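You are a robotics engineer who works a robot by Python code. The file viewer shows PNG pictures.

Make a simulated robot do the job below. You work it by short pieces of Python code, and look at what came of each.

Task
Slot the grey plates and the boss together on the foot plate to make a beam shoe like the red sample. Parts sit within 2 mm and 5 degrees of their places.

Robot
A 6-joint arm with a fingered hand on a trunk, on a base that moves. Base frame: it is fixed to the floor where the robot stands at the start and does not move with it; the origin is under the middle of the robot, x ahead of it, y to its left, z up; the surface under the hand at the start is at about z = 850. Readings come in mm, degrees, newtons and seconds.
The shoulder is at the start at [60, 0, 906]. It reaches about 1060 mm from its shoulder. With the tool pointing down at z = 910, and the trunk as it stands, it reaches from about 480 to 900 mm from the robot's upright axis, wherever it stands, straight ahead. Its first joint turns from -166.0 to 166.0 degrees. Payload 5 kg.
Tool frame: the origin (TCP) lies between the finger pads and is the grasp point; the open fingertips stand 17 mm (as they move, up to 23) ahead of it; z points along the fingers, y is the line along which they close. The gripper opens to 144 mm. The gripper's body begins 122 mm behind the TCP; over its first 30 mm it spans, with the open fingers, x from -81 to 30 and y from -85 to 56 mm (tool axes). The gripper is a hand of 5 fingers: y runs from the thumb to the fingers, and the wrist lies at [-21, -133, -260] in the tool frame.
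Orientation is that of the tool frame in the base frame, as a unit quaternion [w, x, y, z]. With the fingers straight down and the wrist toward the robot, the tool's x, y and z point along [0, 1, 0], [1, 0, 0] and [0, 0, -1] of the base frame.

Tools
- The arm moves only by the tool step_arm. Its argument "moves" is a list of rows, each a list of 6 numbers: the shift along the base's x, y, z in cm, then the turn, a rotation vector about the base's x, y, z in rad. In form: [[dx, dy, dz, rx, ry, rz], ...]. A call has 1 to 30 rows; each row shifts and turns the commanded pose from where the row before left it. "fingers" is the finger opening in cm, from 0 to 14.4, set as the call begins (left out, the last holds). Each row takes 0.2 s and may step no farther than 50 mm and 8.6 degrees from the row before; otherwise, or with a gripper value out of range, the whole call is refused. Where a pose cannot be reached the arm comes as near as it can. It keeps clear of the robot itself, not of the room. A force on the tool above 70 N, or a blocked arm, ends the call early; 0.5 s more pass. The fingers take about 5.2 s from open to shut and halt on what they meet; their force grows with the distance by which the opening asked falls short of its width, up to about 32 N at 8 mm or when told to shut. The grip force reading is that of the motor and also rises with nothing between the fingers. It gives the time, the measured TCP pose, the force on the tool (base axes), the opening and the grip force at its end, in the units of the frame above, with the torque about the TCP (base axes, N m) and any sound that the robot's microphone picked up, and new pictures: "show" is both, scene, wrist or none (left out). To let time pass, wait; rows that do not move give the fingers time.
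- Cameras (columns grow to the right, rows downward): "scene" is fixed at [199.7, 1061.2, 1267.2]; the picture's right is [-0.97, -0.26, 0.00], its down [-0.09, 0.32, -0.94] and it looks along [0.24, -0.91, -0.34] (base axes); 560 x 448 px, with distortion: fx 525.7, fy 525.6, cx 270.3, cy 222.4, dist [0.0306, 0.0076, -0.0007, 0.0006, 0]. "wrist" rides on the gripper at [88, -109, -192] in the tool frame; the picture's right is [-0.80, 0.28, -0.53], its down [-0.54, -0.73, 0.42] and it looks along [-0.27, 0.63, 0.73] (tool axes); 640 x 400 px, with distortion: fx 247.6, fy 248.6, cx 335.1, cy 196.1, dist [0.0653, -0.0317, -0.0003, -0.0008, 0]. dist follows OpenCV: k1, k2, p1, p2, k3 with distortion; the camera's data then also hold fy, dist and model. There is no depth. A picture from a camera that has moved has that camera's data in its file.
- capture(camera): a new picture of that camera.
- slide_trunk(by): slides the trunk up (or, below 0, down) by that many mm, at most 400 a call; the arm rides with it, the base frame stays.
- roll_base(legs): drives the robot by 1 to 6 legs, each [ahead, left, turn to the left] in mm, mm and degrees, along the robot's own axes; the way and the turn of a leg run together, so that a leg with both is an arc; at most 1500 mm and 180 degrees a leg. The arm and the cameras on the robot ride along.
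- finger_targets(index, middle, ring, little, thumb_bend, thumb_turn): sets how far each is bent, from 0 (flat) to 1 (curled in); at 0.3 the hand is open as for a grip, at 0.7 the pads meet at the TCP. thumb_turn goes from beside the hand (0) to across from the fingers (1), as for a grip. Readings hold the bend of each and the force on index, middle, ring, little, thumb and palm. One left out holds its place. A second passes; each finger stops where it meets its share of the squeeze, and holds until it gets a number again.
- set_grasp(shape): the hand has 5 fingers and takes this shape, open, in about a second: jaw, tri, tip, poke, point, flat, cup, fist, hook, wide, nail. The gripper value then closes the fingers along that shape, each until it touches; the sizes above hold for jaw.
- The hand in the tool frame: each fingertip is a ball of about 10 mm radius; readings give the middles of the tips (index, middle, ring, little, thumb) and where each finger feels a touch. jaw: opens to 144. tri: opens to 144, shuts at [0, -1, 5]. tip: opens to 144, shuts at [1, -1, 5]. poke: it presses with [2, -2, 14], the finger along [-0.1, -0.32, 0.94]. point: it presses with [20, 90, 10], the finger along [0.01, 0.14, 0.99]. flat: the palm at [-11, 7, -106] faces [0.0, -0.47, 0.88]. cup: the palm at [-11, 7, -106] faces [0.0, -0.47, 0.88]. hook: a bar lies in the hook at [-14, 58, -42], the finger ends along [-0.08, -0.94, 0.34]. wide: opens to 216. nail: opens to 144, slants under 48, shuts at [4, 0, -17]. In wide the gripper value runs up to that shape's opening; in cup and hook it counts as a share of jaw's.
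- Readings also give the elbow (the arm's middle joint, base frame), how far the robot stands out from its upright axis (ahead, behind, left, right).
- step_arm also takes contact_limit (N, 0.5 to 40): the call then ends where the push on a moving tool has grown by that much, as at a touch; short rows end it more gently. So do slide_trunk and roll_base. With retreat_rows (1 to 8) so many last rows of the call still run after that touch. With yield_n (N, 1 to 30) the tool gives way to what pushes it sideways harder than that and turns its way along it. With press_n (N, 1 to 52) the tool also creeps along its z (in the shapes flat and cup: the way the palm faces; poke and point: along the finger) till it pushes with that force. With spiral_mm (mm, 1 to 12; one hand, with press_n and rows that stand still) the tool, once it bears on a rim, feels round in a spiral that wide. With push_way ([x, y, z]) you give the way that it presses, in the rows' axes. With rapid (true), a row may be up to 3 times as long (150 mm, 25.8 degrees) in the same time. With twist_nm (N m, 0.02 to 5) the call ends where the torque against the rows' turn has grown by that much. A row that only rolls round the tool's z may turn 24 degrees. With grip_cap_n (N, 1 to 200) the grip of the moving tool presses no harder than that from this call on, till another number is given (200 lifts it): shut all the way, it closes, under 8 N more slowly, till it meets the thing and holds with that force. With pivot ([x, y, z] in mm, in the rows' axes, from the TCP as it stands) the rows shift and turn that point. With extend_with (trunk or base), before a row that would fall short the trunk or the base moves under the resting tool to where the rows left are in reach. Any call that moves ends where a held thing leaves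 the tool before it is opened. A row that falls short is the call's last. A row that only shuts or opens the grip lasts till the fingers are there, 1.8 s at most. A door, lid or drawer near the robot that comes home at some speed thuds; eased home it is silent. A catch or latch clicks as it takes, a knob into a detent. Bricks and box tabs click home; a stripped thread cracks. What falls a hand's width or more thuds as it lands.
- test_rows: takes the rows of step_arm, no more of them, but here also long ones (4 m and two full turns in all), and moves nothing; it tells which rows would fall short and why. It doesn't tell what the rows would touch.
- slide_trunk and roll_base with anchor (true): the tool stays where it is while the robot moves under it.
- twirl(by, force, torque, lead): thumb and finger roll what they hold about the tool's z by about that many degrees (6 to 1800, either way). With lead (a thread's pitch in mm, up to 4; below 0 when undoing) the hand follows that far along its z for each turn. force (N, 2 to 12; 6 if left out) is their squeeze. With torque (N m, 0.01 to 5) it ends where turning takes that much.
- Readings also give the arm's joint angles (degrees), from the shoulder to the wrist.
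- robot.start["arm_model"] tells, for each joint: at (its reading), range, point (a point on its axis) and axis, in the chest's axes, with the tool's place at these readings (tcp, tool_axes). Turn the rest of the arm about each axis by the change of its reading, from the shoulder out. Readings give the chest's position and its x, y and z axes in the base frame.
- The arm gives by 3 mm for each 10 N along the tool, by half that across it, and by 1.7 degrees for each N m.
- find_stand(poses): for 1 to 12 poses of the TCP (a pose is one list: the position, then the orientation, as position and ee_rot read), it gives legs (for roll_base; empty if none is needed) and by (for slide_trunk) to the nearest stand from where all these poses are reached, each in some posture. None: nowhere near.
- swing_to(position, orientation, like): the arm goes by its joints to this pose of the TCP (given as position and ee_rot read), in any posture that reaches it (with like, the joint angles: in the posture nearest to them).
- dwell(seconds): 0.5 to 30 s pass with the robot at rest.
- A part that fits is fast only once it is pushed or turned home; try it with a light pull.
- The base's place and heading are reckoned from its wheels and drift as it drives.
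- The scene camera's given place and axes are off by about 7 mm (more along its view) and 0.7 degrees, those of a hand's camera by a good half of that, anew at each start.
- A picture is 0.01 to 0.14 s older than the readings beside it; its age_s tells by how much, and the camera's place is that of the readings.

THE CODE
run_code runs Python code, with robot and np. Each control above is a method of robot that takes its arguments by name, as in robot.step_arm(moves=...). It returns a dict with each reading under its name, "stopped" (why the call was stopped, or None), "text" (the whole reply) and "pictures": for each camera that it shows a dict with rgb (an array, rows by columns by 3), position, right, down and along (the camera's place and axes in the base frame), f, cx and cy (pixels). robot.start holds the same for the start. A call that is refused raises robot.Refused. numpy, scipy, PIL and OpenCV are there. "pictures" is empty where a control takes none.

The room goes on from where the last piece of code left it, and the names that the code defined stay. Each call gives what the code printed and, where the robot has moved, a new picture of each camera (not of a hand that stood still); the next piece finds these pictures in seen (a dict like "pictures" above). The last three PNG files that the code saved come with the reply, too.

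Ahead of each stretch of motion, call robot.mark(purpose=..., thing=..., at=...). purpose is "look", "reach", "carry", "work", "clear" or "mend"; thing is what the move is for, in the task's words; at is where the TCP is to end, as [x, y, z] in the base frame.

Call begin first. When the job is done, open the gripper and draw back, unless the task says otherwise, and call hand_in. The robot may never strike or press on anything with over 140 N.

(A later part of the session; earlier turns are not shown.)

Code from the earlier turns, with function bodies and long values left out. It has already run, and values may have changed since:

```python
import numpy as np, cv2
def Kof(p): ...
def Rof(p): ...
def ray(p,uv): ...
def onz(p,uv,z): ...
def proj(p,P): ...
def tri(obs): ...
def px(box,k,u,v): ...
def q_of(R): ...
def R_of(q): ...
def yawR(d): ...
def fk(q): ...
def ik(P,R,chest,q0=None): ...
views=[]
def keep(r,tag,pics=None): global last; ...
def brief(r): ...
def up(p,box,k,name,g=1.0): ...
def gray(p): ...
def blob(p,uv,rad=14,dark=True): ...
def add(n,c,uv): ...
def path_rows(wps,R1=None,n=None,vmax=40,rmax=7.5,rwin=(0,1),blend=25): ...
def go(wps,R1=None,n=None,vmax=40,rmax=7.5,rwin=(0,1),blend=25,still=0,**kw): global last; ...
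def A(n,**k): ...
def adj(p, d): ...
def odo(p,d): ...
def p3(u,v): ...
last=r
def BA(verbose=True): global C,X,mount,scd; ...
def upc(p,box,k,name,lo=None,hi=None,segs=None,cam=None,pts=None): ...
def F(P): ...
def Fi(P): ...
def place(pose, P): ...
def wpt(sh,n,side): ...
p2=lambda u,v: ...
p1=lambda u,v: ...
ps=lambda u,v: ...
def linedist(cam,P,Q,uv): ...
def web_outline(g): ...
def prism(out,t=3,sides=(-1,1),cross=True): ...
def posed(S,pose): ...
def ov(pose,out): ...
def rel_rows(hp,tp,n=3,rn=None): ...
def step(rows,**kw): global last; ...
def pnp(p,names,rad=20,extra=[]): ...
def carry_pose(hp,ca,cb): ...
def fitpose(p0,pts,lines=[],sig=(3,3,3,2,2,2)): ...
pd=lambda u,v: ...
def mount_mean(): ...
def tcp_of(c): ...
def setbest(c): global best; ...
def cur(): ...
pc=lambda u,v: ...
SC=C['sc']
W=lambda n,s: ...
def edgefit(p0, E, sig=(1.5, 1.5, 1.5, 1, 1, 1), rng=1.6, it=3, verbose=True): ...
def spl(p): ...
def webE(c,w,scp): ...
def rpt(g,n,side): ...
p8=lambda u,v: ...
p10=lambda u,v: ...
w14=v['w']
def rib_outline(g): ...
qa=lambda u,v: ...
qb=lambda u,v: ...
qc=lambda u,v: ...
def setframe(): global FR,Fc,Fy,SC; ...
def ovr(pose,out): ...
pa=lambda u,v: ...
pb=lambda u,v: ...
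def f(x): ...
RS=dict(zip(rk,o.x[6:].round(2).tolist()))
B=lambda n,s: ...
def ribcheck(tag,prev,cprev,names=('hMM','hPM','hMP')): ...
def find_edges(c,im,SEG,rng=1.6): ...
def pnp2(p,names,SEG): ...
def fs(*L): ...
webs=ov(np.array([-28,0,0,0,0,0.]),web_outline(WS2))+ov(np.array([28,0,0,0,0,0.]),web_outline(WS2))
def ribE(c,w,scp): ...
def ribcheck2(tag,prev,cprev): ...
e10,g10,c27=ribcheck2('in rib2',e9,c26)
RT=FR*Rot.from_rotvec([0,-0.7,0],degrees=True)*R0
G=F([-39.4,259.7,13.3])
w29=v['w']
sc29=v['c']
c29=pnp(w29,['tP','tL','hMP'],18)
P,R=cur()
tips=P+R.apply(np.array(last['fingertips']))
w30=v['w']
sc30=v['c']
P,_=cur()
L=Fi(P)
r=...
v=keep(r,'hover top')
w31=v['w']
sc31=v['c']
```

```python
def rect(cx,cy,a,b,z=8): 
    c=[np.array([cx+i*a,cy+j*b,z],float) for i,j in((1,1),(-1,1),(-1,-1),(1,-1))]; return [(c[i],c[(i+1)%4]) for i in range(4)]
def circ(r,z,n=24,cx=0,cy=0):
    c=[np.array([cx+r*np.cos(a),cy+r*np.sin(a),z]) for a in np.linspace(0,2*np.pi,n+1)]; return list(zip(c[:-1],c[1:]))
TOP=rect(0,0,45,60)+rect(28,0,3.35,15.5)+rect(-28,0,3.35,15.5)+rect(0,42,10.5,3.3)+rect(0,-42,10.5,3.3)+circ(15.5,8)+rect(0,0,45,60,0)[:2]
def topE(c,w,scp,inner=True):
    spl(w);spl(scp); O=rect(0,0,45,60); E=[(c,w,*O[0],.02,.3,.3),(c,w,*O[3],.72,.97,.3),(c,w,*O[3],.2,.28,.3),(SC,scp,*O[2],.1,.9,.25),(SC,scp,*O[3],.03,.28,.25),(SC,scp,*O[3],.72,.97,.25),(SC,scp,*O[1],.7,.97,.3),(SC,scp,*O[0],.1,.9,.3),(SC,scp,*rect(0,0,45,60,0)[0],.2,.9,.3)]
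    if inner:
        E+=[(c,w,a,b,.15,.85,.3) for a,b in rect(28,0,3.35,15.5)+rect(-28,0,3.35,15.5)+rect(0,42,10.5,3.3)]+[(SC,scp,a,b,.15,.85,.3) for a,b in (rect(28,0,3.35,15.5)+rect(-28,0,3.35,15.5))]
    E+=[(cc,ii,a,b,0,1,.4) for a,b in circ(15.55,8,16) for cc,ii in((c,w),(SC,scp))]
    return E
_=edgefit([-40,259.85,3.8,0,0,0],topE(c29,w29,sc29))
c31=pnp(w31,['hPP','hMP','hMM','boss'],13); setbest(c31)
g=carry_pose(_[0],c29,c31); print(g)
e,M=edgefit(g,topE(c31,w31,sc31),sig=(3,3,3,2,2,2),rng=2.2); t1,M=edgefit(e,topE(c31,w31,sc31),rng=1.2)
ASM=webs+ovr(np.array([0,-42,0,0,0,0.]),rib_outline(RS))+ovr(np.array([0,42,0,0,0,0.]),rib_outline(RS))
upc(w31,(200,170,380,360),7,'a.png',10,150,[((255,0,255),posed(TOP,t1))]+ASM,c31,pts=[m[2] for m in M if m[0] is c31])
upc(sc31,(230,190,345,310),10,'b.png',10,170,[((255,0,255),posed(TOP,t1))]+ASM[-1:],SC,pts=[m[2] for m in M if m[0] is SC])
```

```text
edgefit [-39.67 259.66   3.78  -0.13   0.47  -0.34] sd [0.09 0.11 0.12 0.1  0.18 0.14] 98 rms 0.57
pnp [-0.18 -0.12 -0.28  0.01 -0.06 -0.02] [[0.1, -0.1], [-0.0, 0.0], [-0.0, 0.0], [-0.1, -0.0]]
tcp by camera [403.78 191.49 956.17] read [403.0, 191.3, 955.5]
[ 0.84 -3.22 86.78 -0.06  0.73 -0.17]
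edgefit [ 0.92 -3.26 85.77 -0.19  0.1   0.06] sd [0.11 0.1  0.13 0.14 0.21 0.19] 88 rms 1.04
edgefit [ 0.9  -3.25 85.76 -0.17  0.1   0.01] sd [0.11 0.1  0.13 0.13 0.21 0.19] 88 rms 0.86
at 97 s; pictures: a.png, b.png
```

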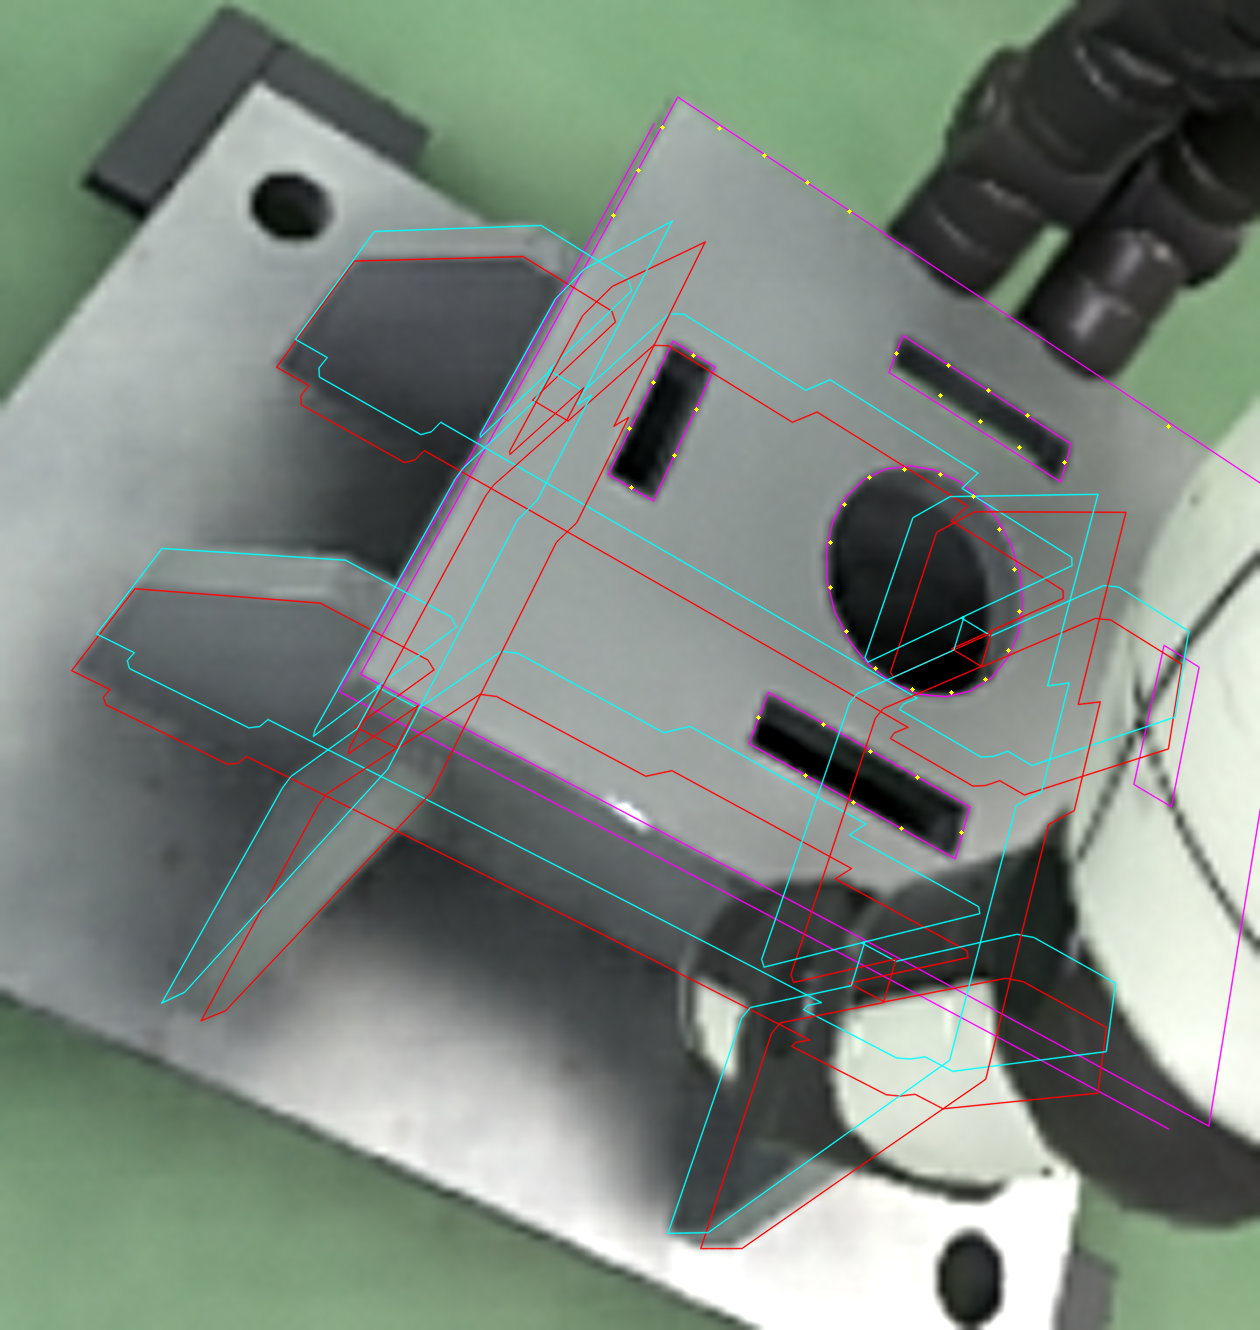

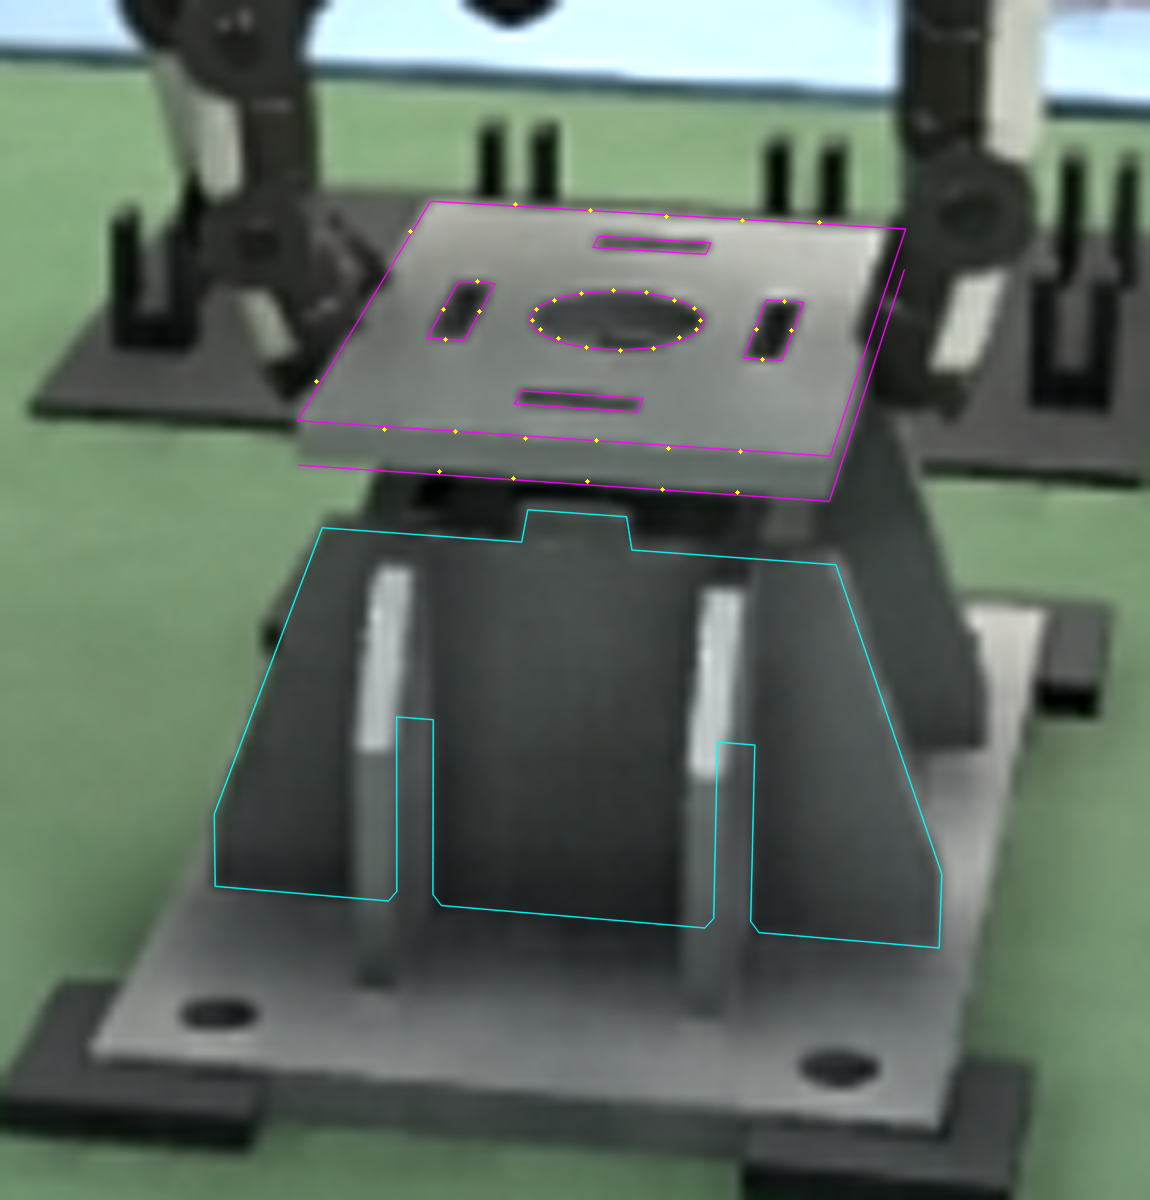

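```python
def topcheck(tag,prev,cprev):
    v=keep(last,tag); w=v['w']; scp=v['c']; c=pnp(w,['hPP','hMP','hMM','boss'],13); setbest(c)
    g=carry_pose(prev,cprev,c); print('rigid',g); e,M=edgefit(g,topE(c,w,scp),sig=(2,2,2,2,2,2),rng=2.0,verbose=False); e,M=edgefit(e,topE(c,w,scp),rng=1.2)
    upc(w,(200,170,380,360),7,'a.png',10,150)
    upc(scp,(230,190,345,310),10,'b.png',10,170)
    return e,g,c
h=t1.copy(); h[3:]=0
r=step(rel_rows(h,np.array([0.2,-0.1,79,0,0,0]),3,3),contact_limit=4)
t2,_,c32=topcheck('near top',t1,c31)
```

```text
shift [-0.95  3.08 -6.76] turn [0. 0. 0.]
{'stopped': None, 'time_s': 97.9, 'position': [402.8, 194.3, 948.6], 'ee_rot': [0.002, 0.68, 0.733, 0.003], 'wrist_force': [0.3, -0.3, -5.9], 'ft_torque': [0.0, 0.0, 0.02], 'opening': 80.5, 'grip_force': 32.1, 'finger forces': [14.7, 15.2, 0.0, 0.0, 29.9, 0.0], 'fingertips': [[12.7, 52.5, 5.9], [-11.3, 51.4, 5.2], [-35.7, -6.8, -94.1], [-53.1, -6.7, -100.5], [-0.2, -53.4, 5.4]]}
pnp [ 0.08  0.05  0.89  0.02 -0.01 -0.03] [[0.0, 0.0], [0.0, 0.0], [-0.0, -0.0], [-0.0, -0.0]]
tcp by camera [403.15 193.98 949.02] read [402.8, 194.3, 948.6]
rigid [ 0.46 -0.69 78.64 -0.04  0.12  0.02]
edgefit [ 0.46 -0.73 78.66 -0.28 -0.04 -0.06] sd [0.11 0.1  0.13 0.13 0.21 0.18] 88 rms 0.86
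at 98 s; pictures: scene, wrist, a.png, b.png
```

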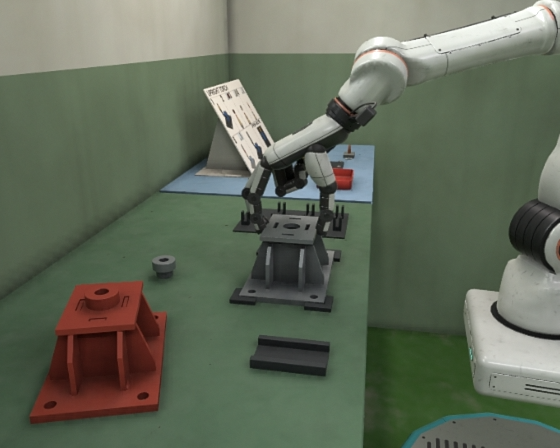

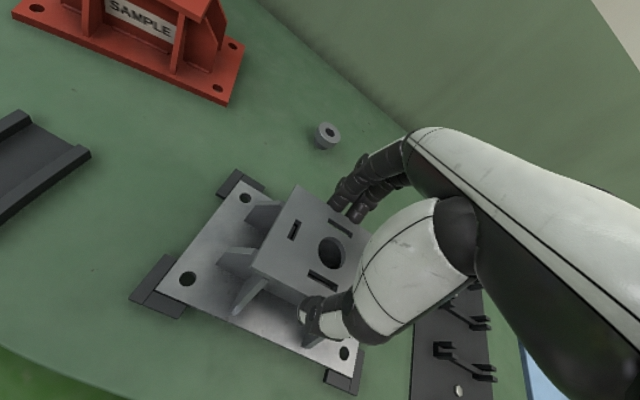

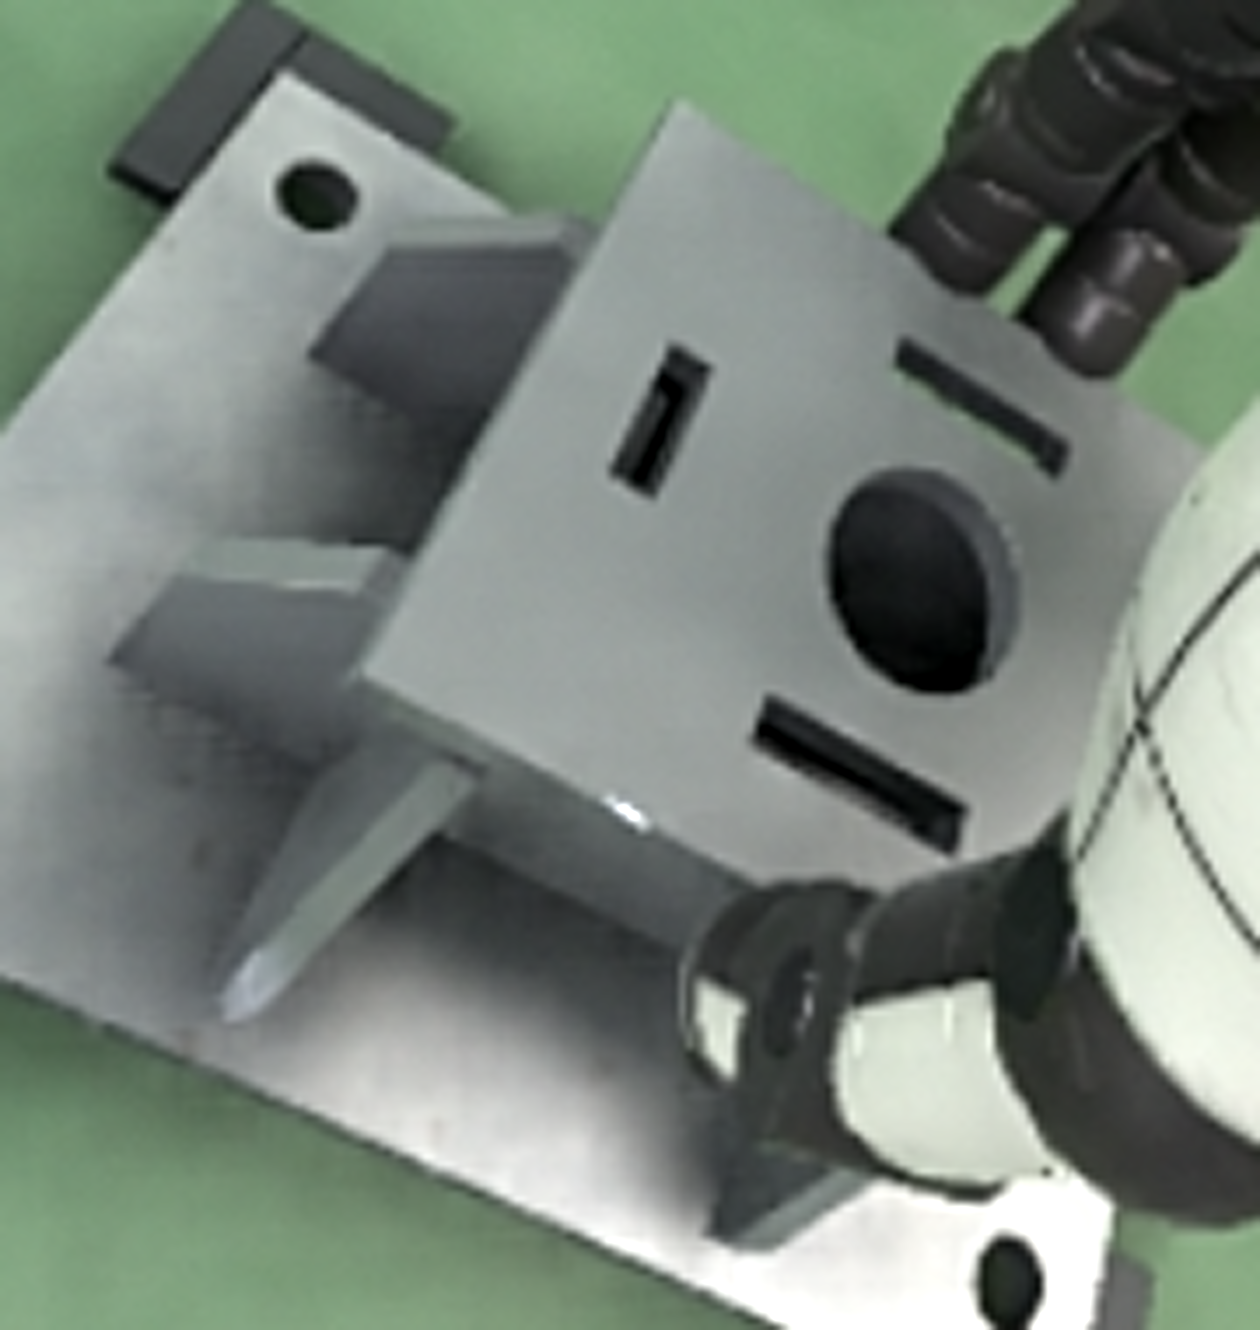

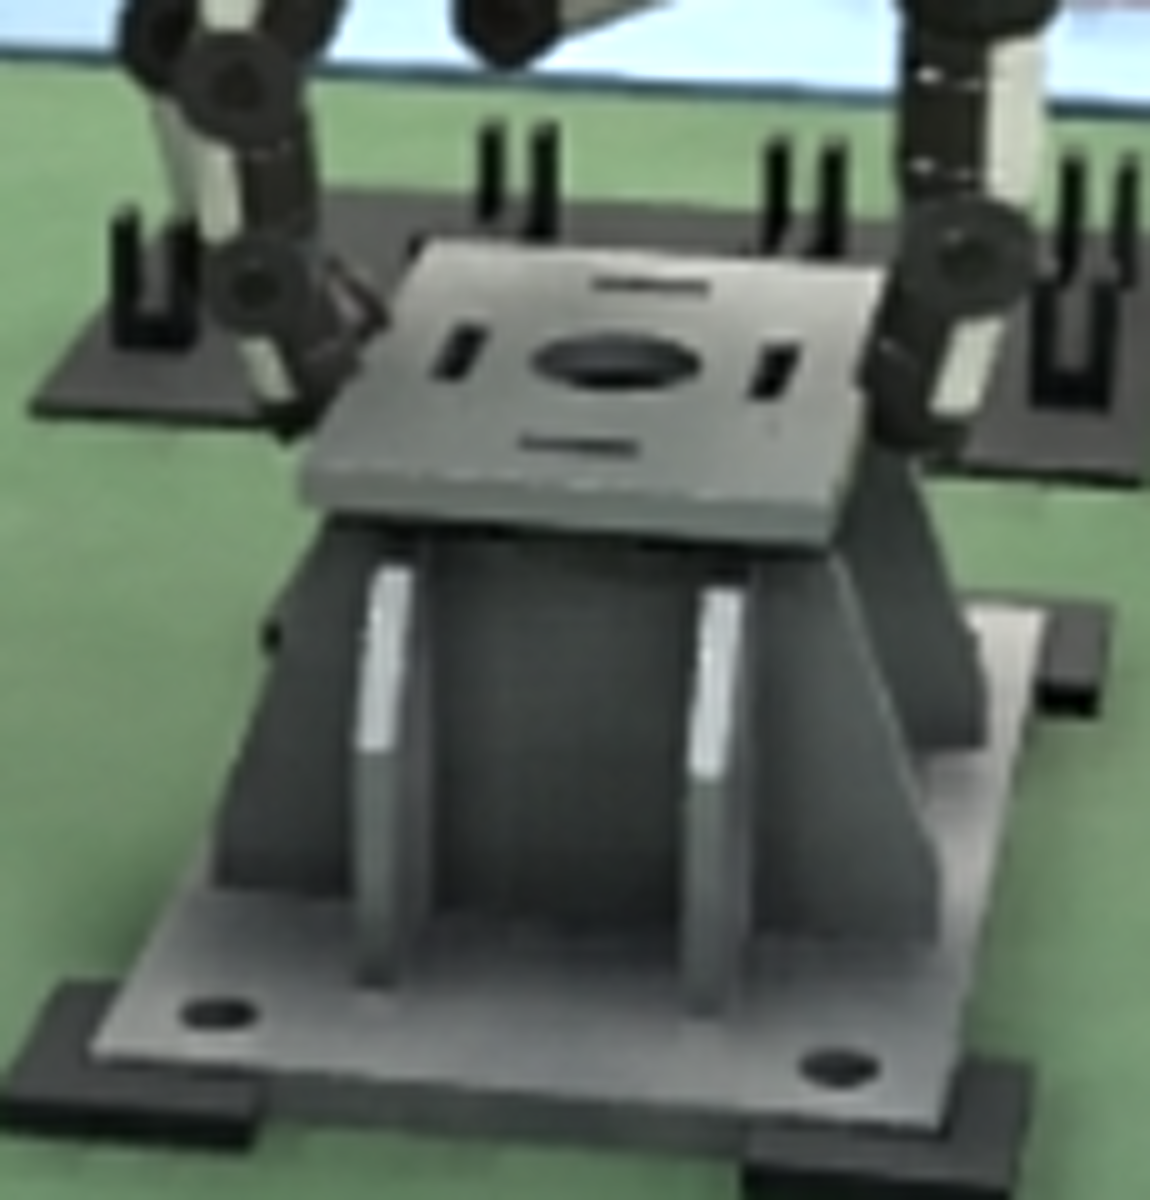

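```python
P,_=cur()
robot.mark(purpose='work',thing='grey top plate: press onto the tabs',at=[P[0],P[1],P[2]-8.7])
h=t2.copy(); h[3:]=0
r=step(rel_rows(h,np.array([0.15,-0.15,77.6,0,0,0]),1,1)+[[0,0,-.15,0,0,0]]*9+[[0]*6]*2,contact_limit=16)
t3,_,c33=topcheck('on top',t2,c32)
```

```text
shift [-0.36  0.56 -1.06] turn [0. 0. 0.]
{'stopped': None, 'time_s': 100.5, 'position': [402.2, 195.2, 940.5], 'ee_rot': [0.002, 0.68, 0.733, 0.005], 'wrist_force': [-0.1, 1.0, 5.4], 'ft_torque': [-0.03, 0.08, -0.02], 'opening': 80.4, 'grip_force': 31.6, 'finger forces': [15.0, 15.5, 0.1, 0.0, 30.8, 0.1], 'fingertips': [[12.7, 52.5, 5.9], [-11.3, 51.4, 5.2], [-35.7, -6.8, -94.1], [-53.1, -6.7, -100.5], [0.2, -52.9, 4.0]]}
mean force [-0.2, 0.72, 6.14]
pnp [ 0.07  0.08 -0.5  -0.01 -0.04  0.01] [[0.0, -0.1], [0.0, 0.0], [-0.0, 0.1], [-0.1, -0.0]]
tcp by camera [402.73 195.18 939.69] read [402.2, 195.2, 940.5]
rigid [ 0.2   0.49 69.3  -0.25 -0.19 -0.03]
edgefit [-0.11  0.57 70.25 -0.13  0.28  0.  ] sd [0.12 0.11 0.14 0.14 0.21 0.18] 87 rms 0.99
at 101 s; pictures: scene, wrist, a.png, b.png
```

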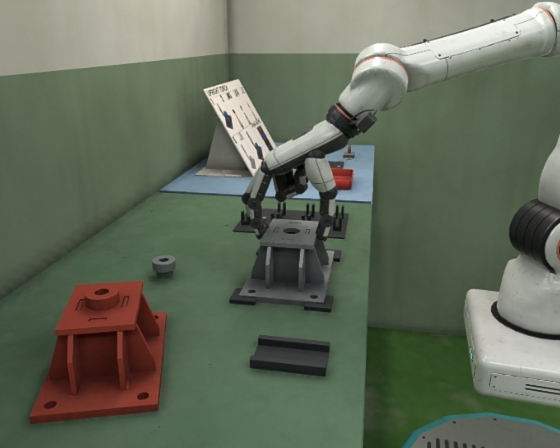

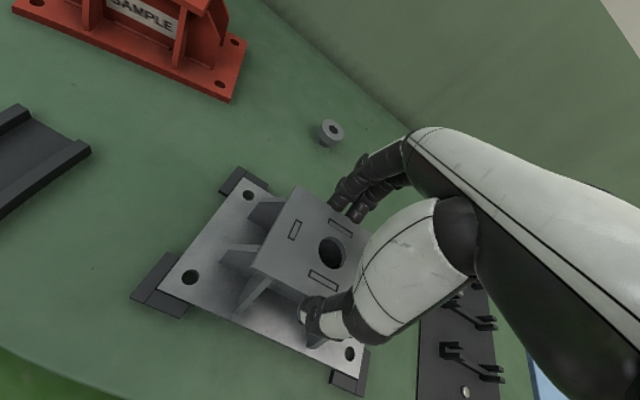

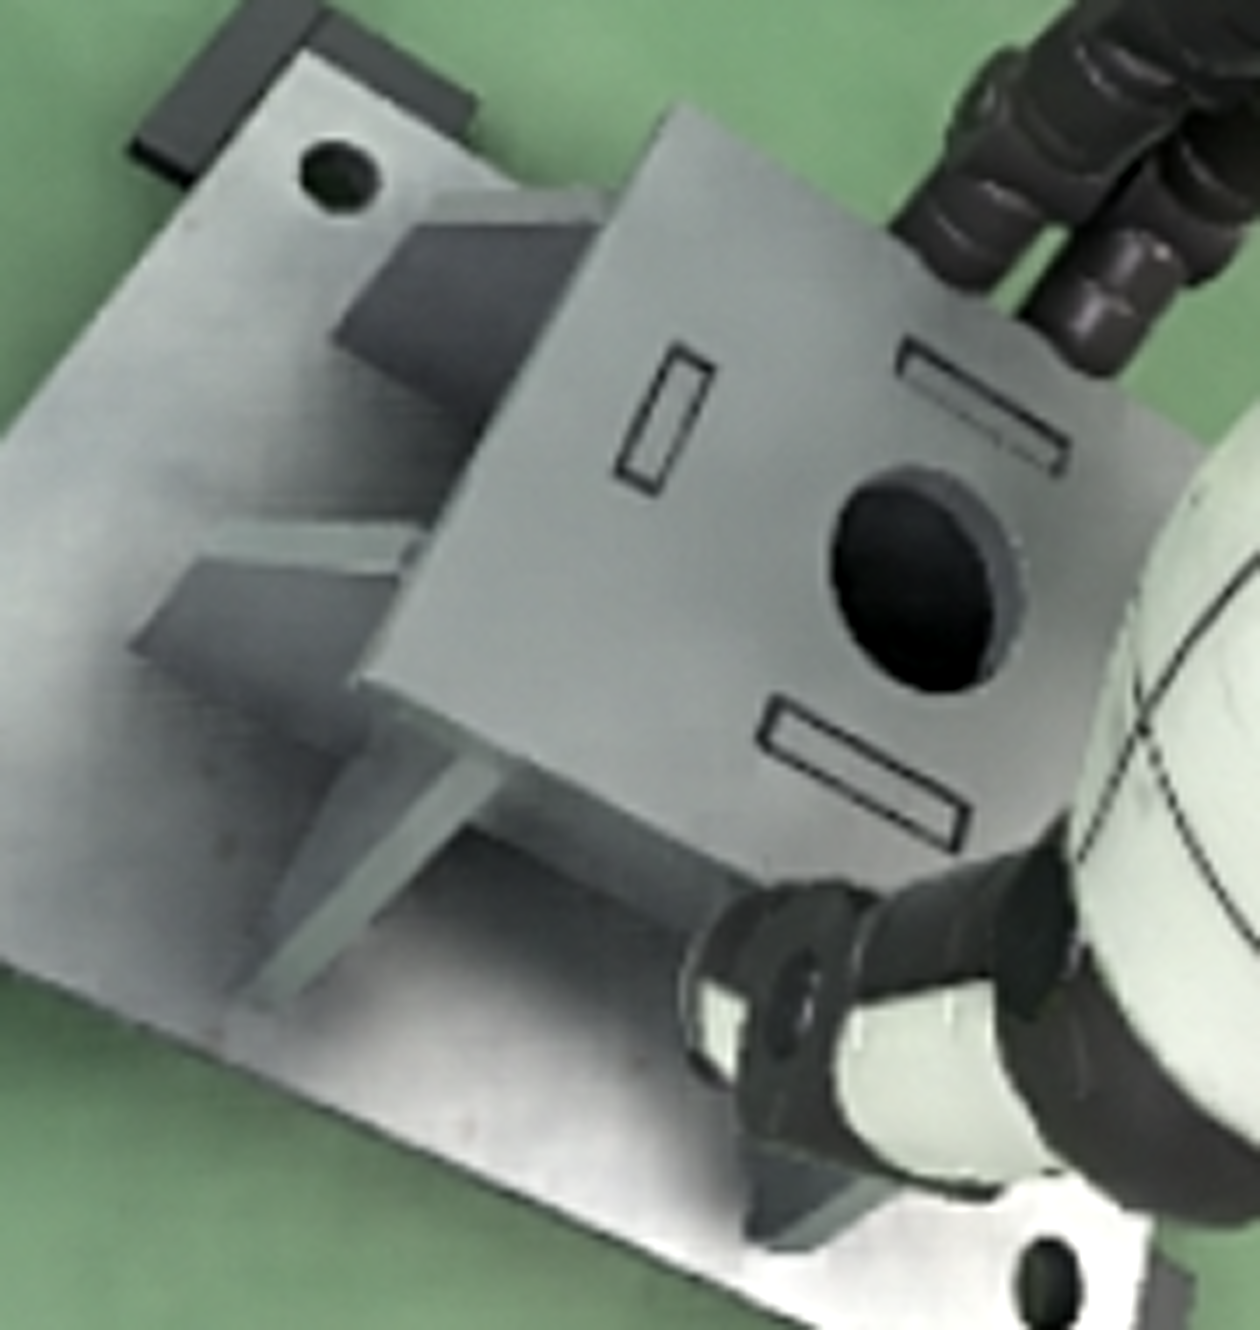

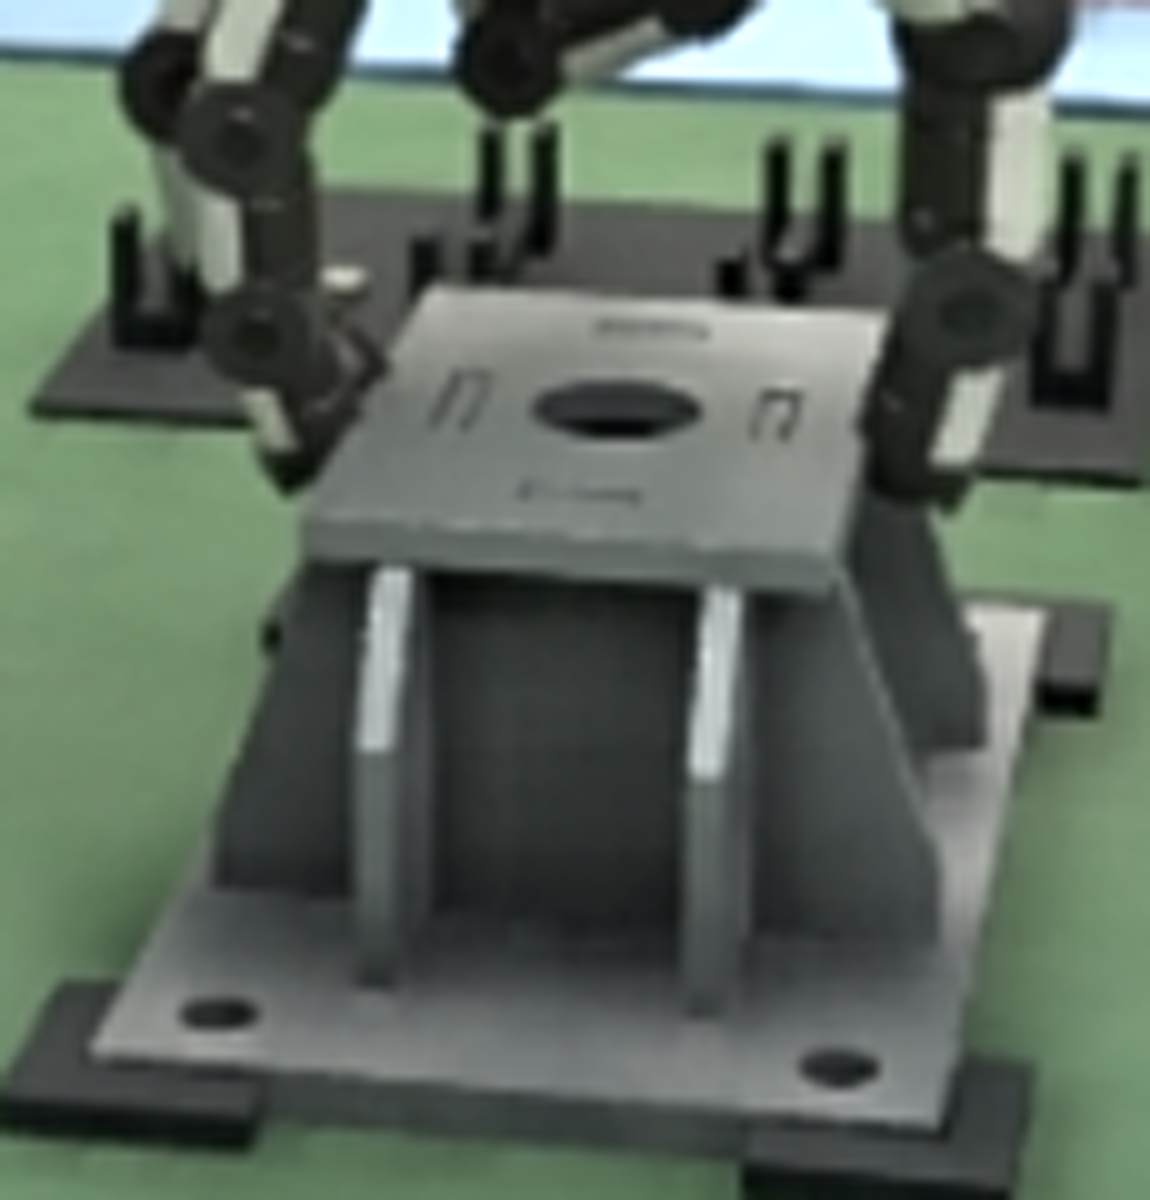

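```python
BL=Fi(X['boss']); print(BL)
def bossmodel(R=20,h=16,r=15,l=14): return circ(R,h)+circ(R,0)+circ(r,-l)+circ(8,h)
bp=np.r_[BL-[0,0,16],0,0,0]
upc(sc31,(145,248,185,286),24,'a.png',10,150,[((255,0,255),posed(bossmodel(),bp))],SC)
upc(w14,(60,0,130,65),15,'b.png',10,150,[((255,0,255),posed(bossmodel(),bp))],C['w14'])
w27=[q for q in views if q['tag']=='in rib2'][0]['w']
upc(w27,(420,325,485,390),15,'c.png',10,150,[((255,0,255),posed(bossmodel(),bp))],c27)
```

```text
[227.1   42.28  21.02]
at 101 s; pictures: a.png, b.png, c.png
```

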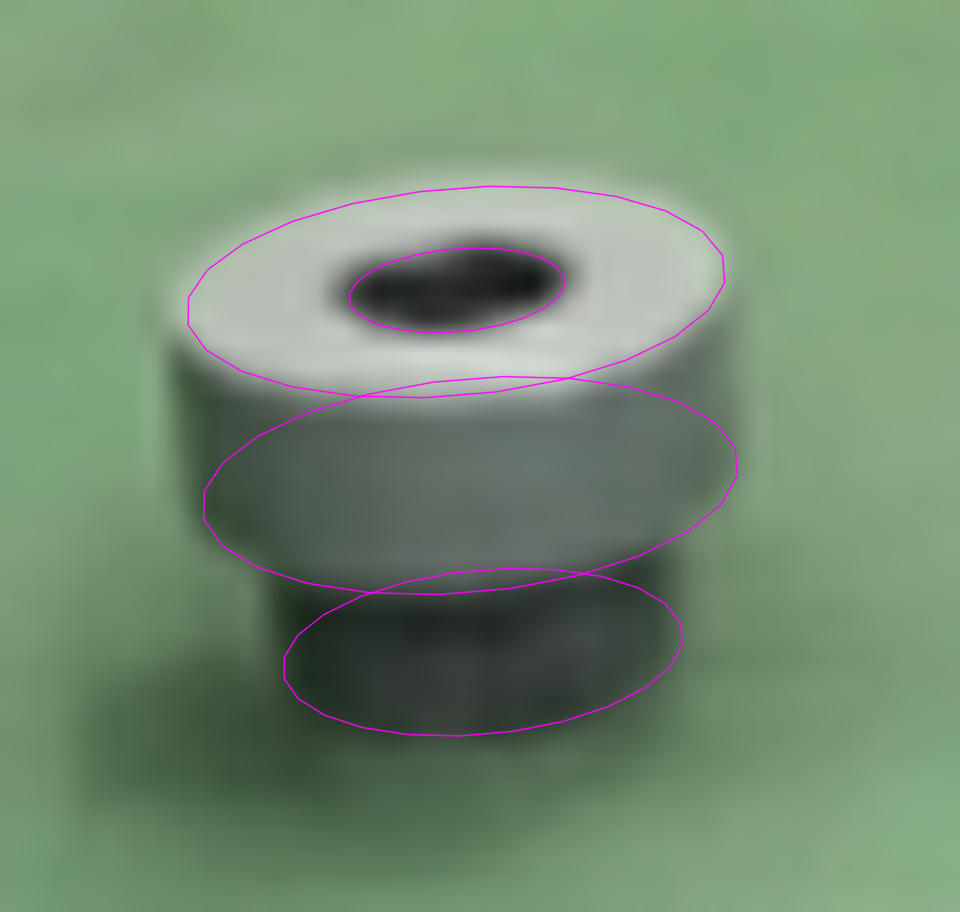

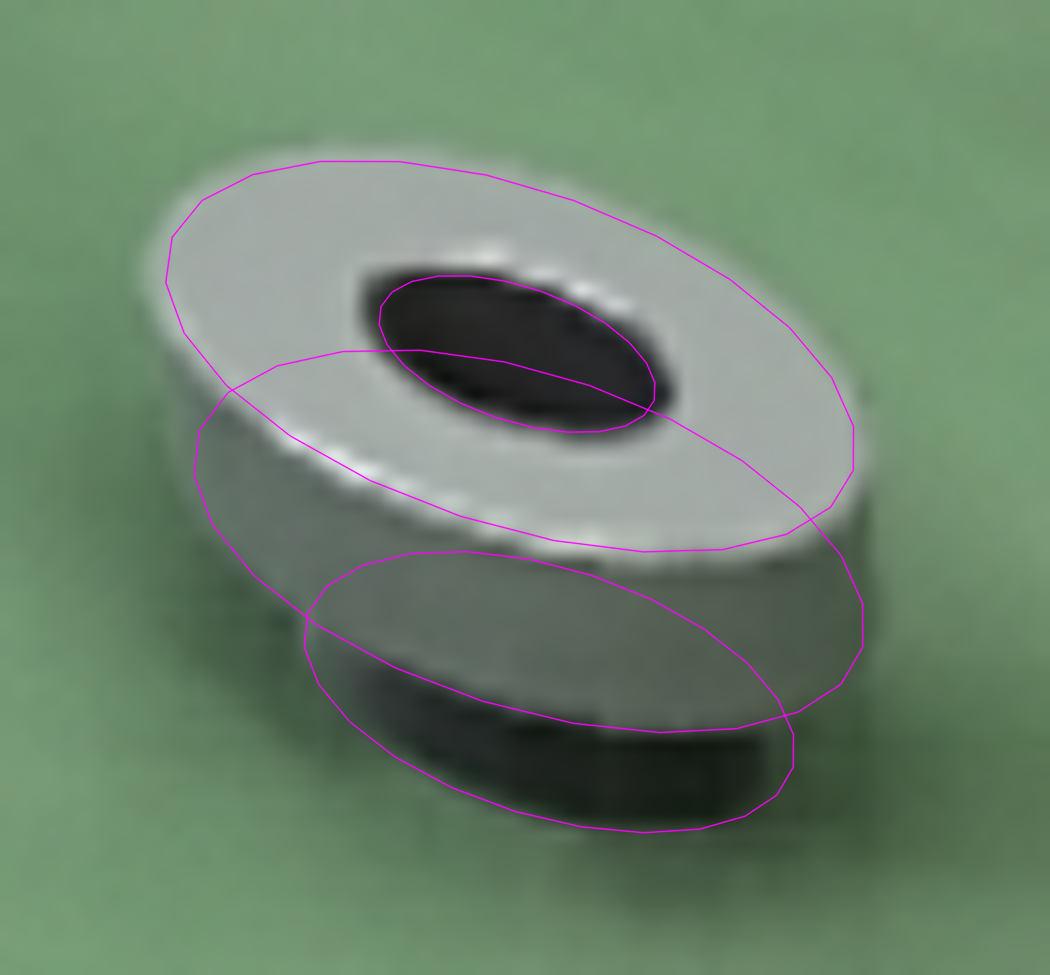

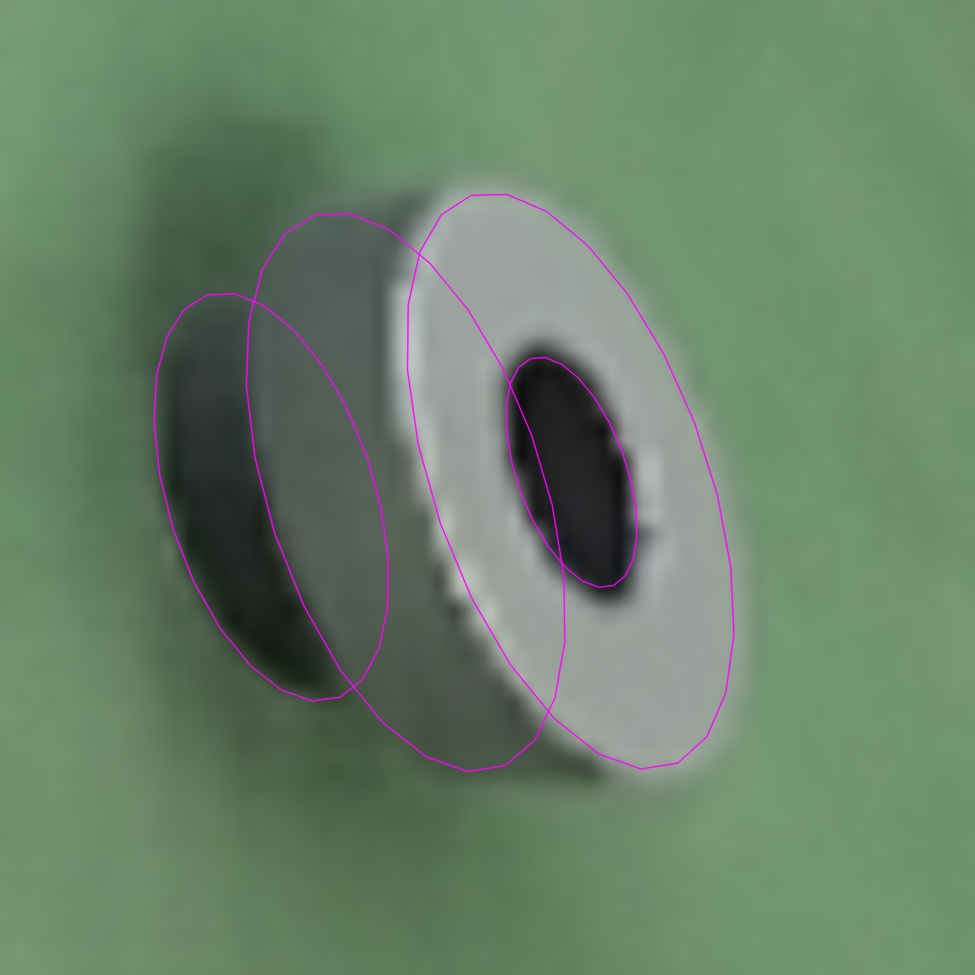

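```python
robot.mark(purpose='clear',thing='grey top plate',at=[402,195,968])
r=step([[0,0,.25,0,0,0],[0,0,.2,0,0,0],[0]*6,[0,0,.3,0,0,0],[0,0,1.0,0,0,0],[0,0,1.5,0,0,0]],fingers=10.4)
G=F([226.0,42.3,21.3]); print(G)
robot.mark(purpose='reach',thing='boss',at=G.tolist())
P,_=cur()
r=go([P+[15,3,14],[G[0],G[1],P[2]+6],G+[0,0,32]],RT,vmax=30,blend=45,fingers=5.8)
v=keep(r,'above boss'); w34=v['w']; sc34=v['c']
c34=pnp(w34,['boss'],13); setbest(c34); print(proj(c34,[X[n] for n in('hPP','hPM')]))
BM=circ(21,15)+circ(21,0)+circ(14,-15)+circ(9,15)
bp=np.r_[BL-[0,0,15],0,0,0]
upc(w34,(250,170,400,330),8,'a.png',10,150,[((255,0,255),posed(BM,bp))],c34)
upc(sc34,(110,190,350,310),6,'b.png',10,170)
```

```text
{'stopped': None, 'time_s': 102.2, 'position': [403.7, 194.3, 967.5], 'ee_rot': [0.002, 0.68, 0.733, 0.004], 'wrist_force': [0.1, 0.4, -0.4], 'ft_torque': [0.0, -0.03, 0.01], 'opening': 105.1, 'grip_force': 0.1, 'finger forces': [0.0, 0.0, 0.0, 0.1, 0.0, 0.1], 'fingertips': [[12.7, 62.5, 5.9], [-12.2, 61.5, 6.3], [-35.2, -10.1, -79.1], [-51.0, -10.3, -90.4], [0.2, -63.4, 3.9]]}
[624.55 254.52 881.1 ]
{'stopped': None, 'time_s': 105.7, 'position': [622.6, 255.6, 913.3], 'ee_rot': [0.004, 0.68, 0.733, 0.005], 'wrist_force': [0.6, 0.3, 0.8], 'ft_torque': [0.0, -0.01, 0.01], 'opening': 58.1, 'grip_force': 0.0, 'finger forces': [0.1, 0.0, 0.1, 0.1, 0.0, 0.1], 'fingertips': [[11.8, 39.0, 5.6], [-12.2, 39.5, 4.6], [-35.3, -10.4, -77.9], [-50.7, -11.4, -87.5], [0.2, -39.7, 4.0]]}
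pnp [-0.84 -0.99  0.17  0.05 -0.04  0.01] [[-0.0, -0.0]]
tcp by camera [622.31 256.28 912.58] read [622.6, 255.6, 913.3]
[[137.37 487.87]
 [375.47 543.06]]
at 106 s; pictures: scene, wrist, a.png, b.png
```

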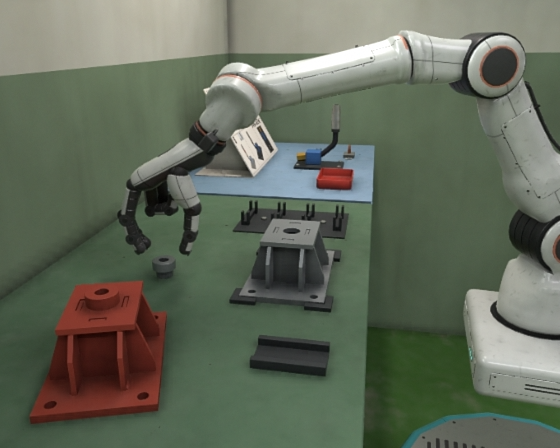

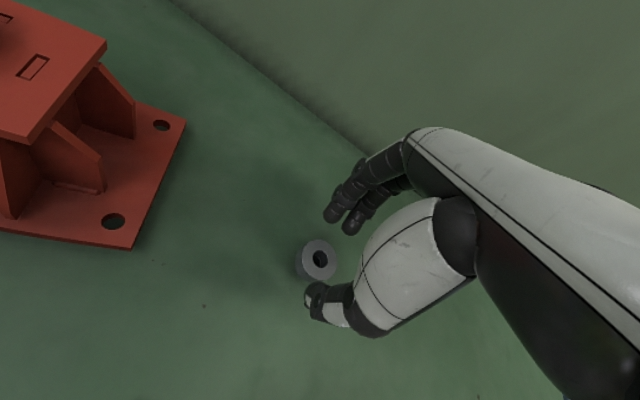

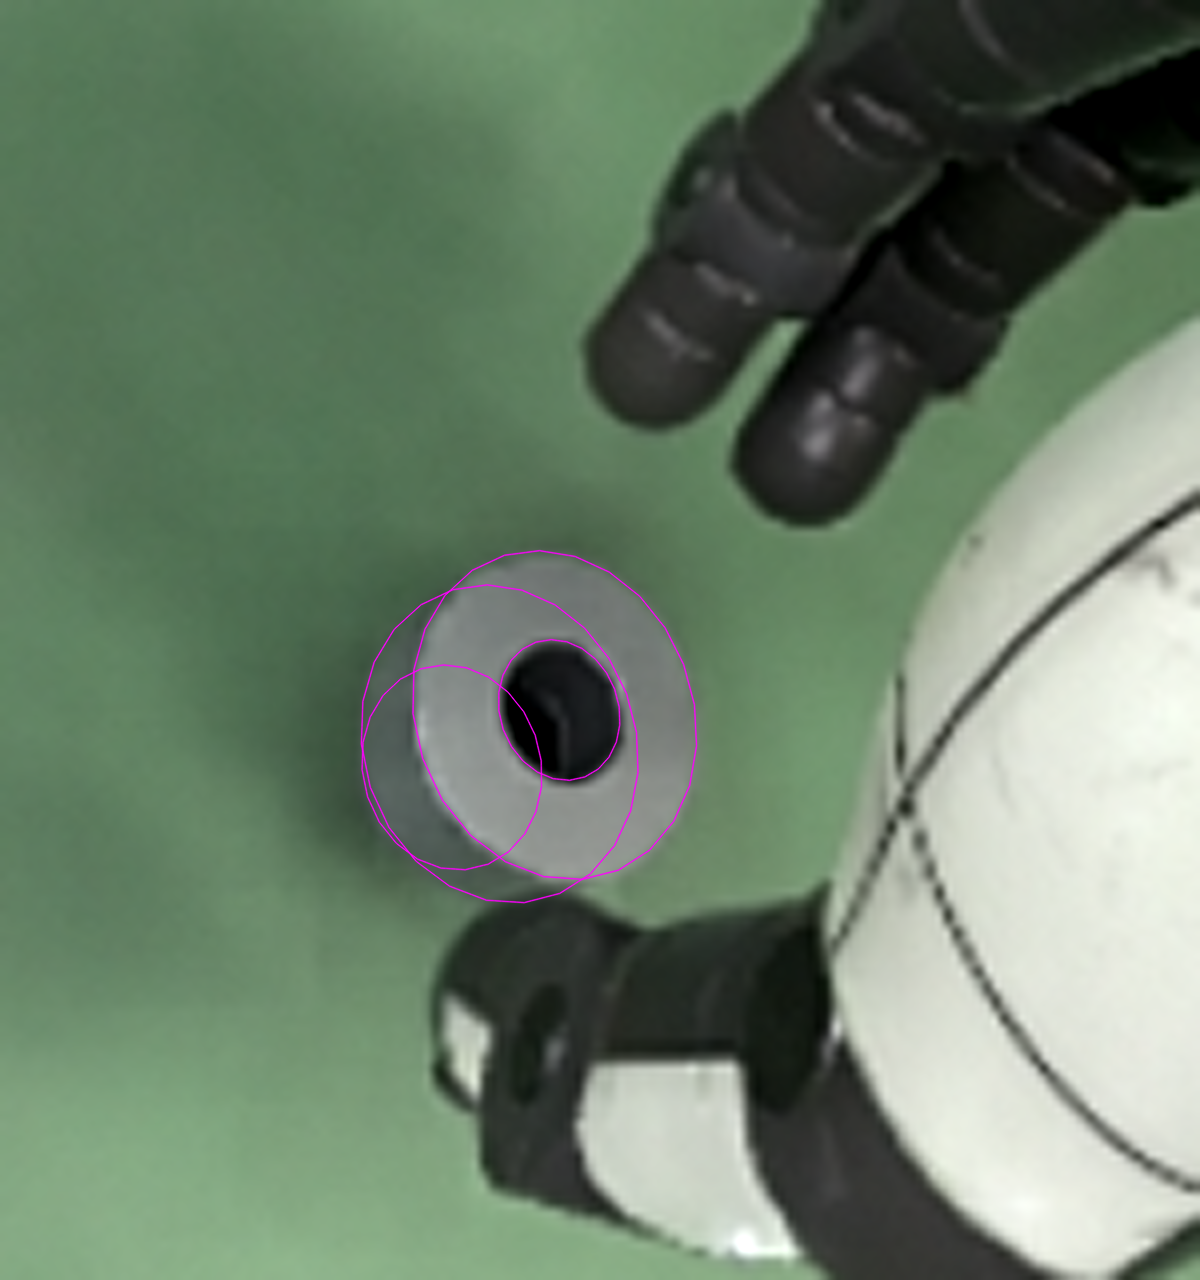

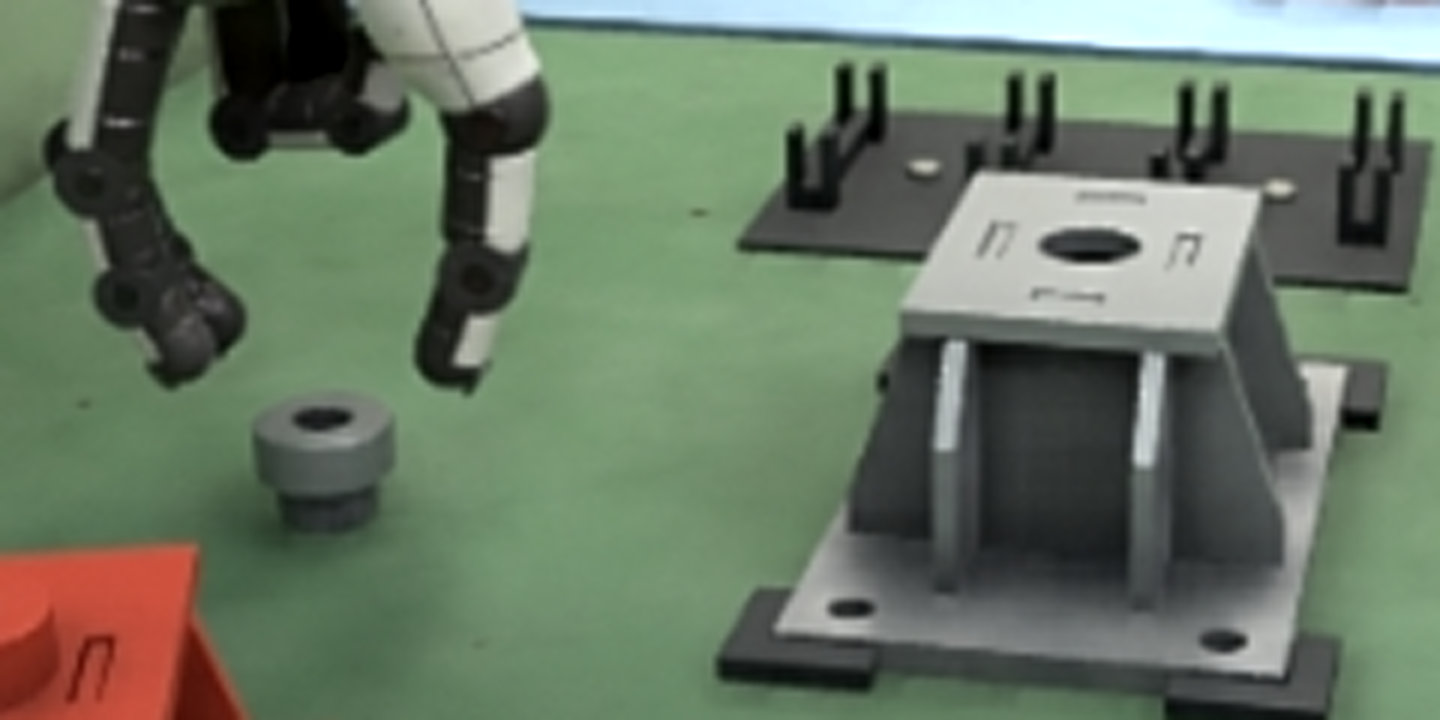

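```python
G=F([226.2,42.3,21.0])
r=go([G],RT,n=5,fingers=5.2)
v=keep(r,'at boss'); w35=v['w']; sc35=v['c']; c35=pnp(w35,['boss'],15); setbest(c35)
P,R=cur(); tips=P+R.apply(np.array(last['fingertips'])); print(Fi(tips)-BL)
upc(w35,(250,170,400,330),8,'a.png',10,150,[((255,0,255),posed(BM,bp))],c35)
upc(sc35,(120,225,210,295),12,'b.png',10,170,pts=proj(SC,tips))
```

```text
{'stopped': None, 'time_s': 107.0, 'position': [625.0, 253.8, 879.3], 'ee_rot': [0.003, 0.68, 0.733, 0.004], 'wrist_force': [-0.1, -0.1, 0.4], 'ft_torque': [0.0, 0.02, -0.01], 'opening': 52.8, 'grip_force': 0.2, 'finger forces': [0.1, 0.0, 0.1, 0.1, 0.0, 0.0], 'fingertips': [[12.0, 35.6, 4.3], [-12.1, 35.4, 4.6], [-35.3, -10.4, -77.9], [-50.7, -11.4, -87.5], [-0.3, -37.3, 4.5]]}
pnp [-0.35 -0.35  0.07  0.02 -0.02  0.  ] [[-0.0, -0.0]]
tcp by camera [624.63 254.7  878.29] read [625.0, 253.8, 879.3]
[[ 34.67  12.08  -6.39]
 [ 34.4  -12.02  -6.73]
 [-12.45 -35.19  75.19]
 [-13.62 -50.61  84.75]
 [-38.26   0.02  -7.47]]
at 107 s; pictures: scene, wrist, a.png, b.png
```

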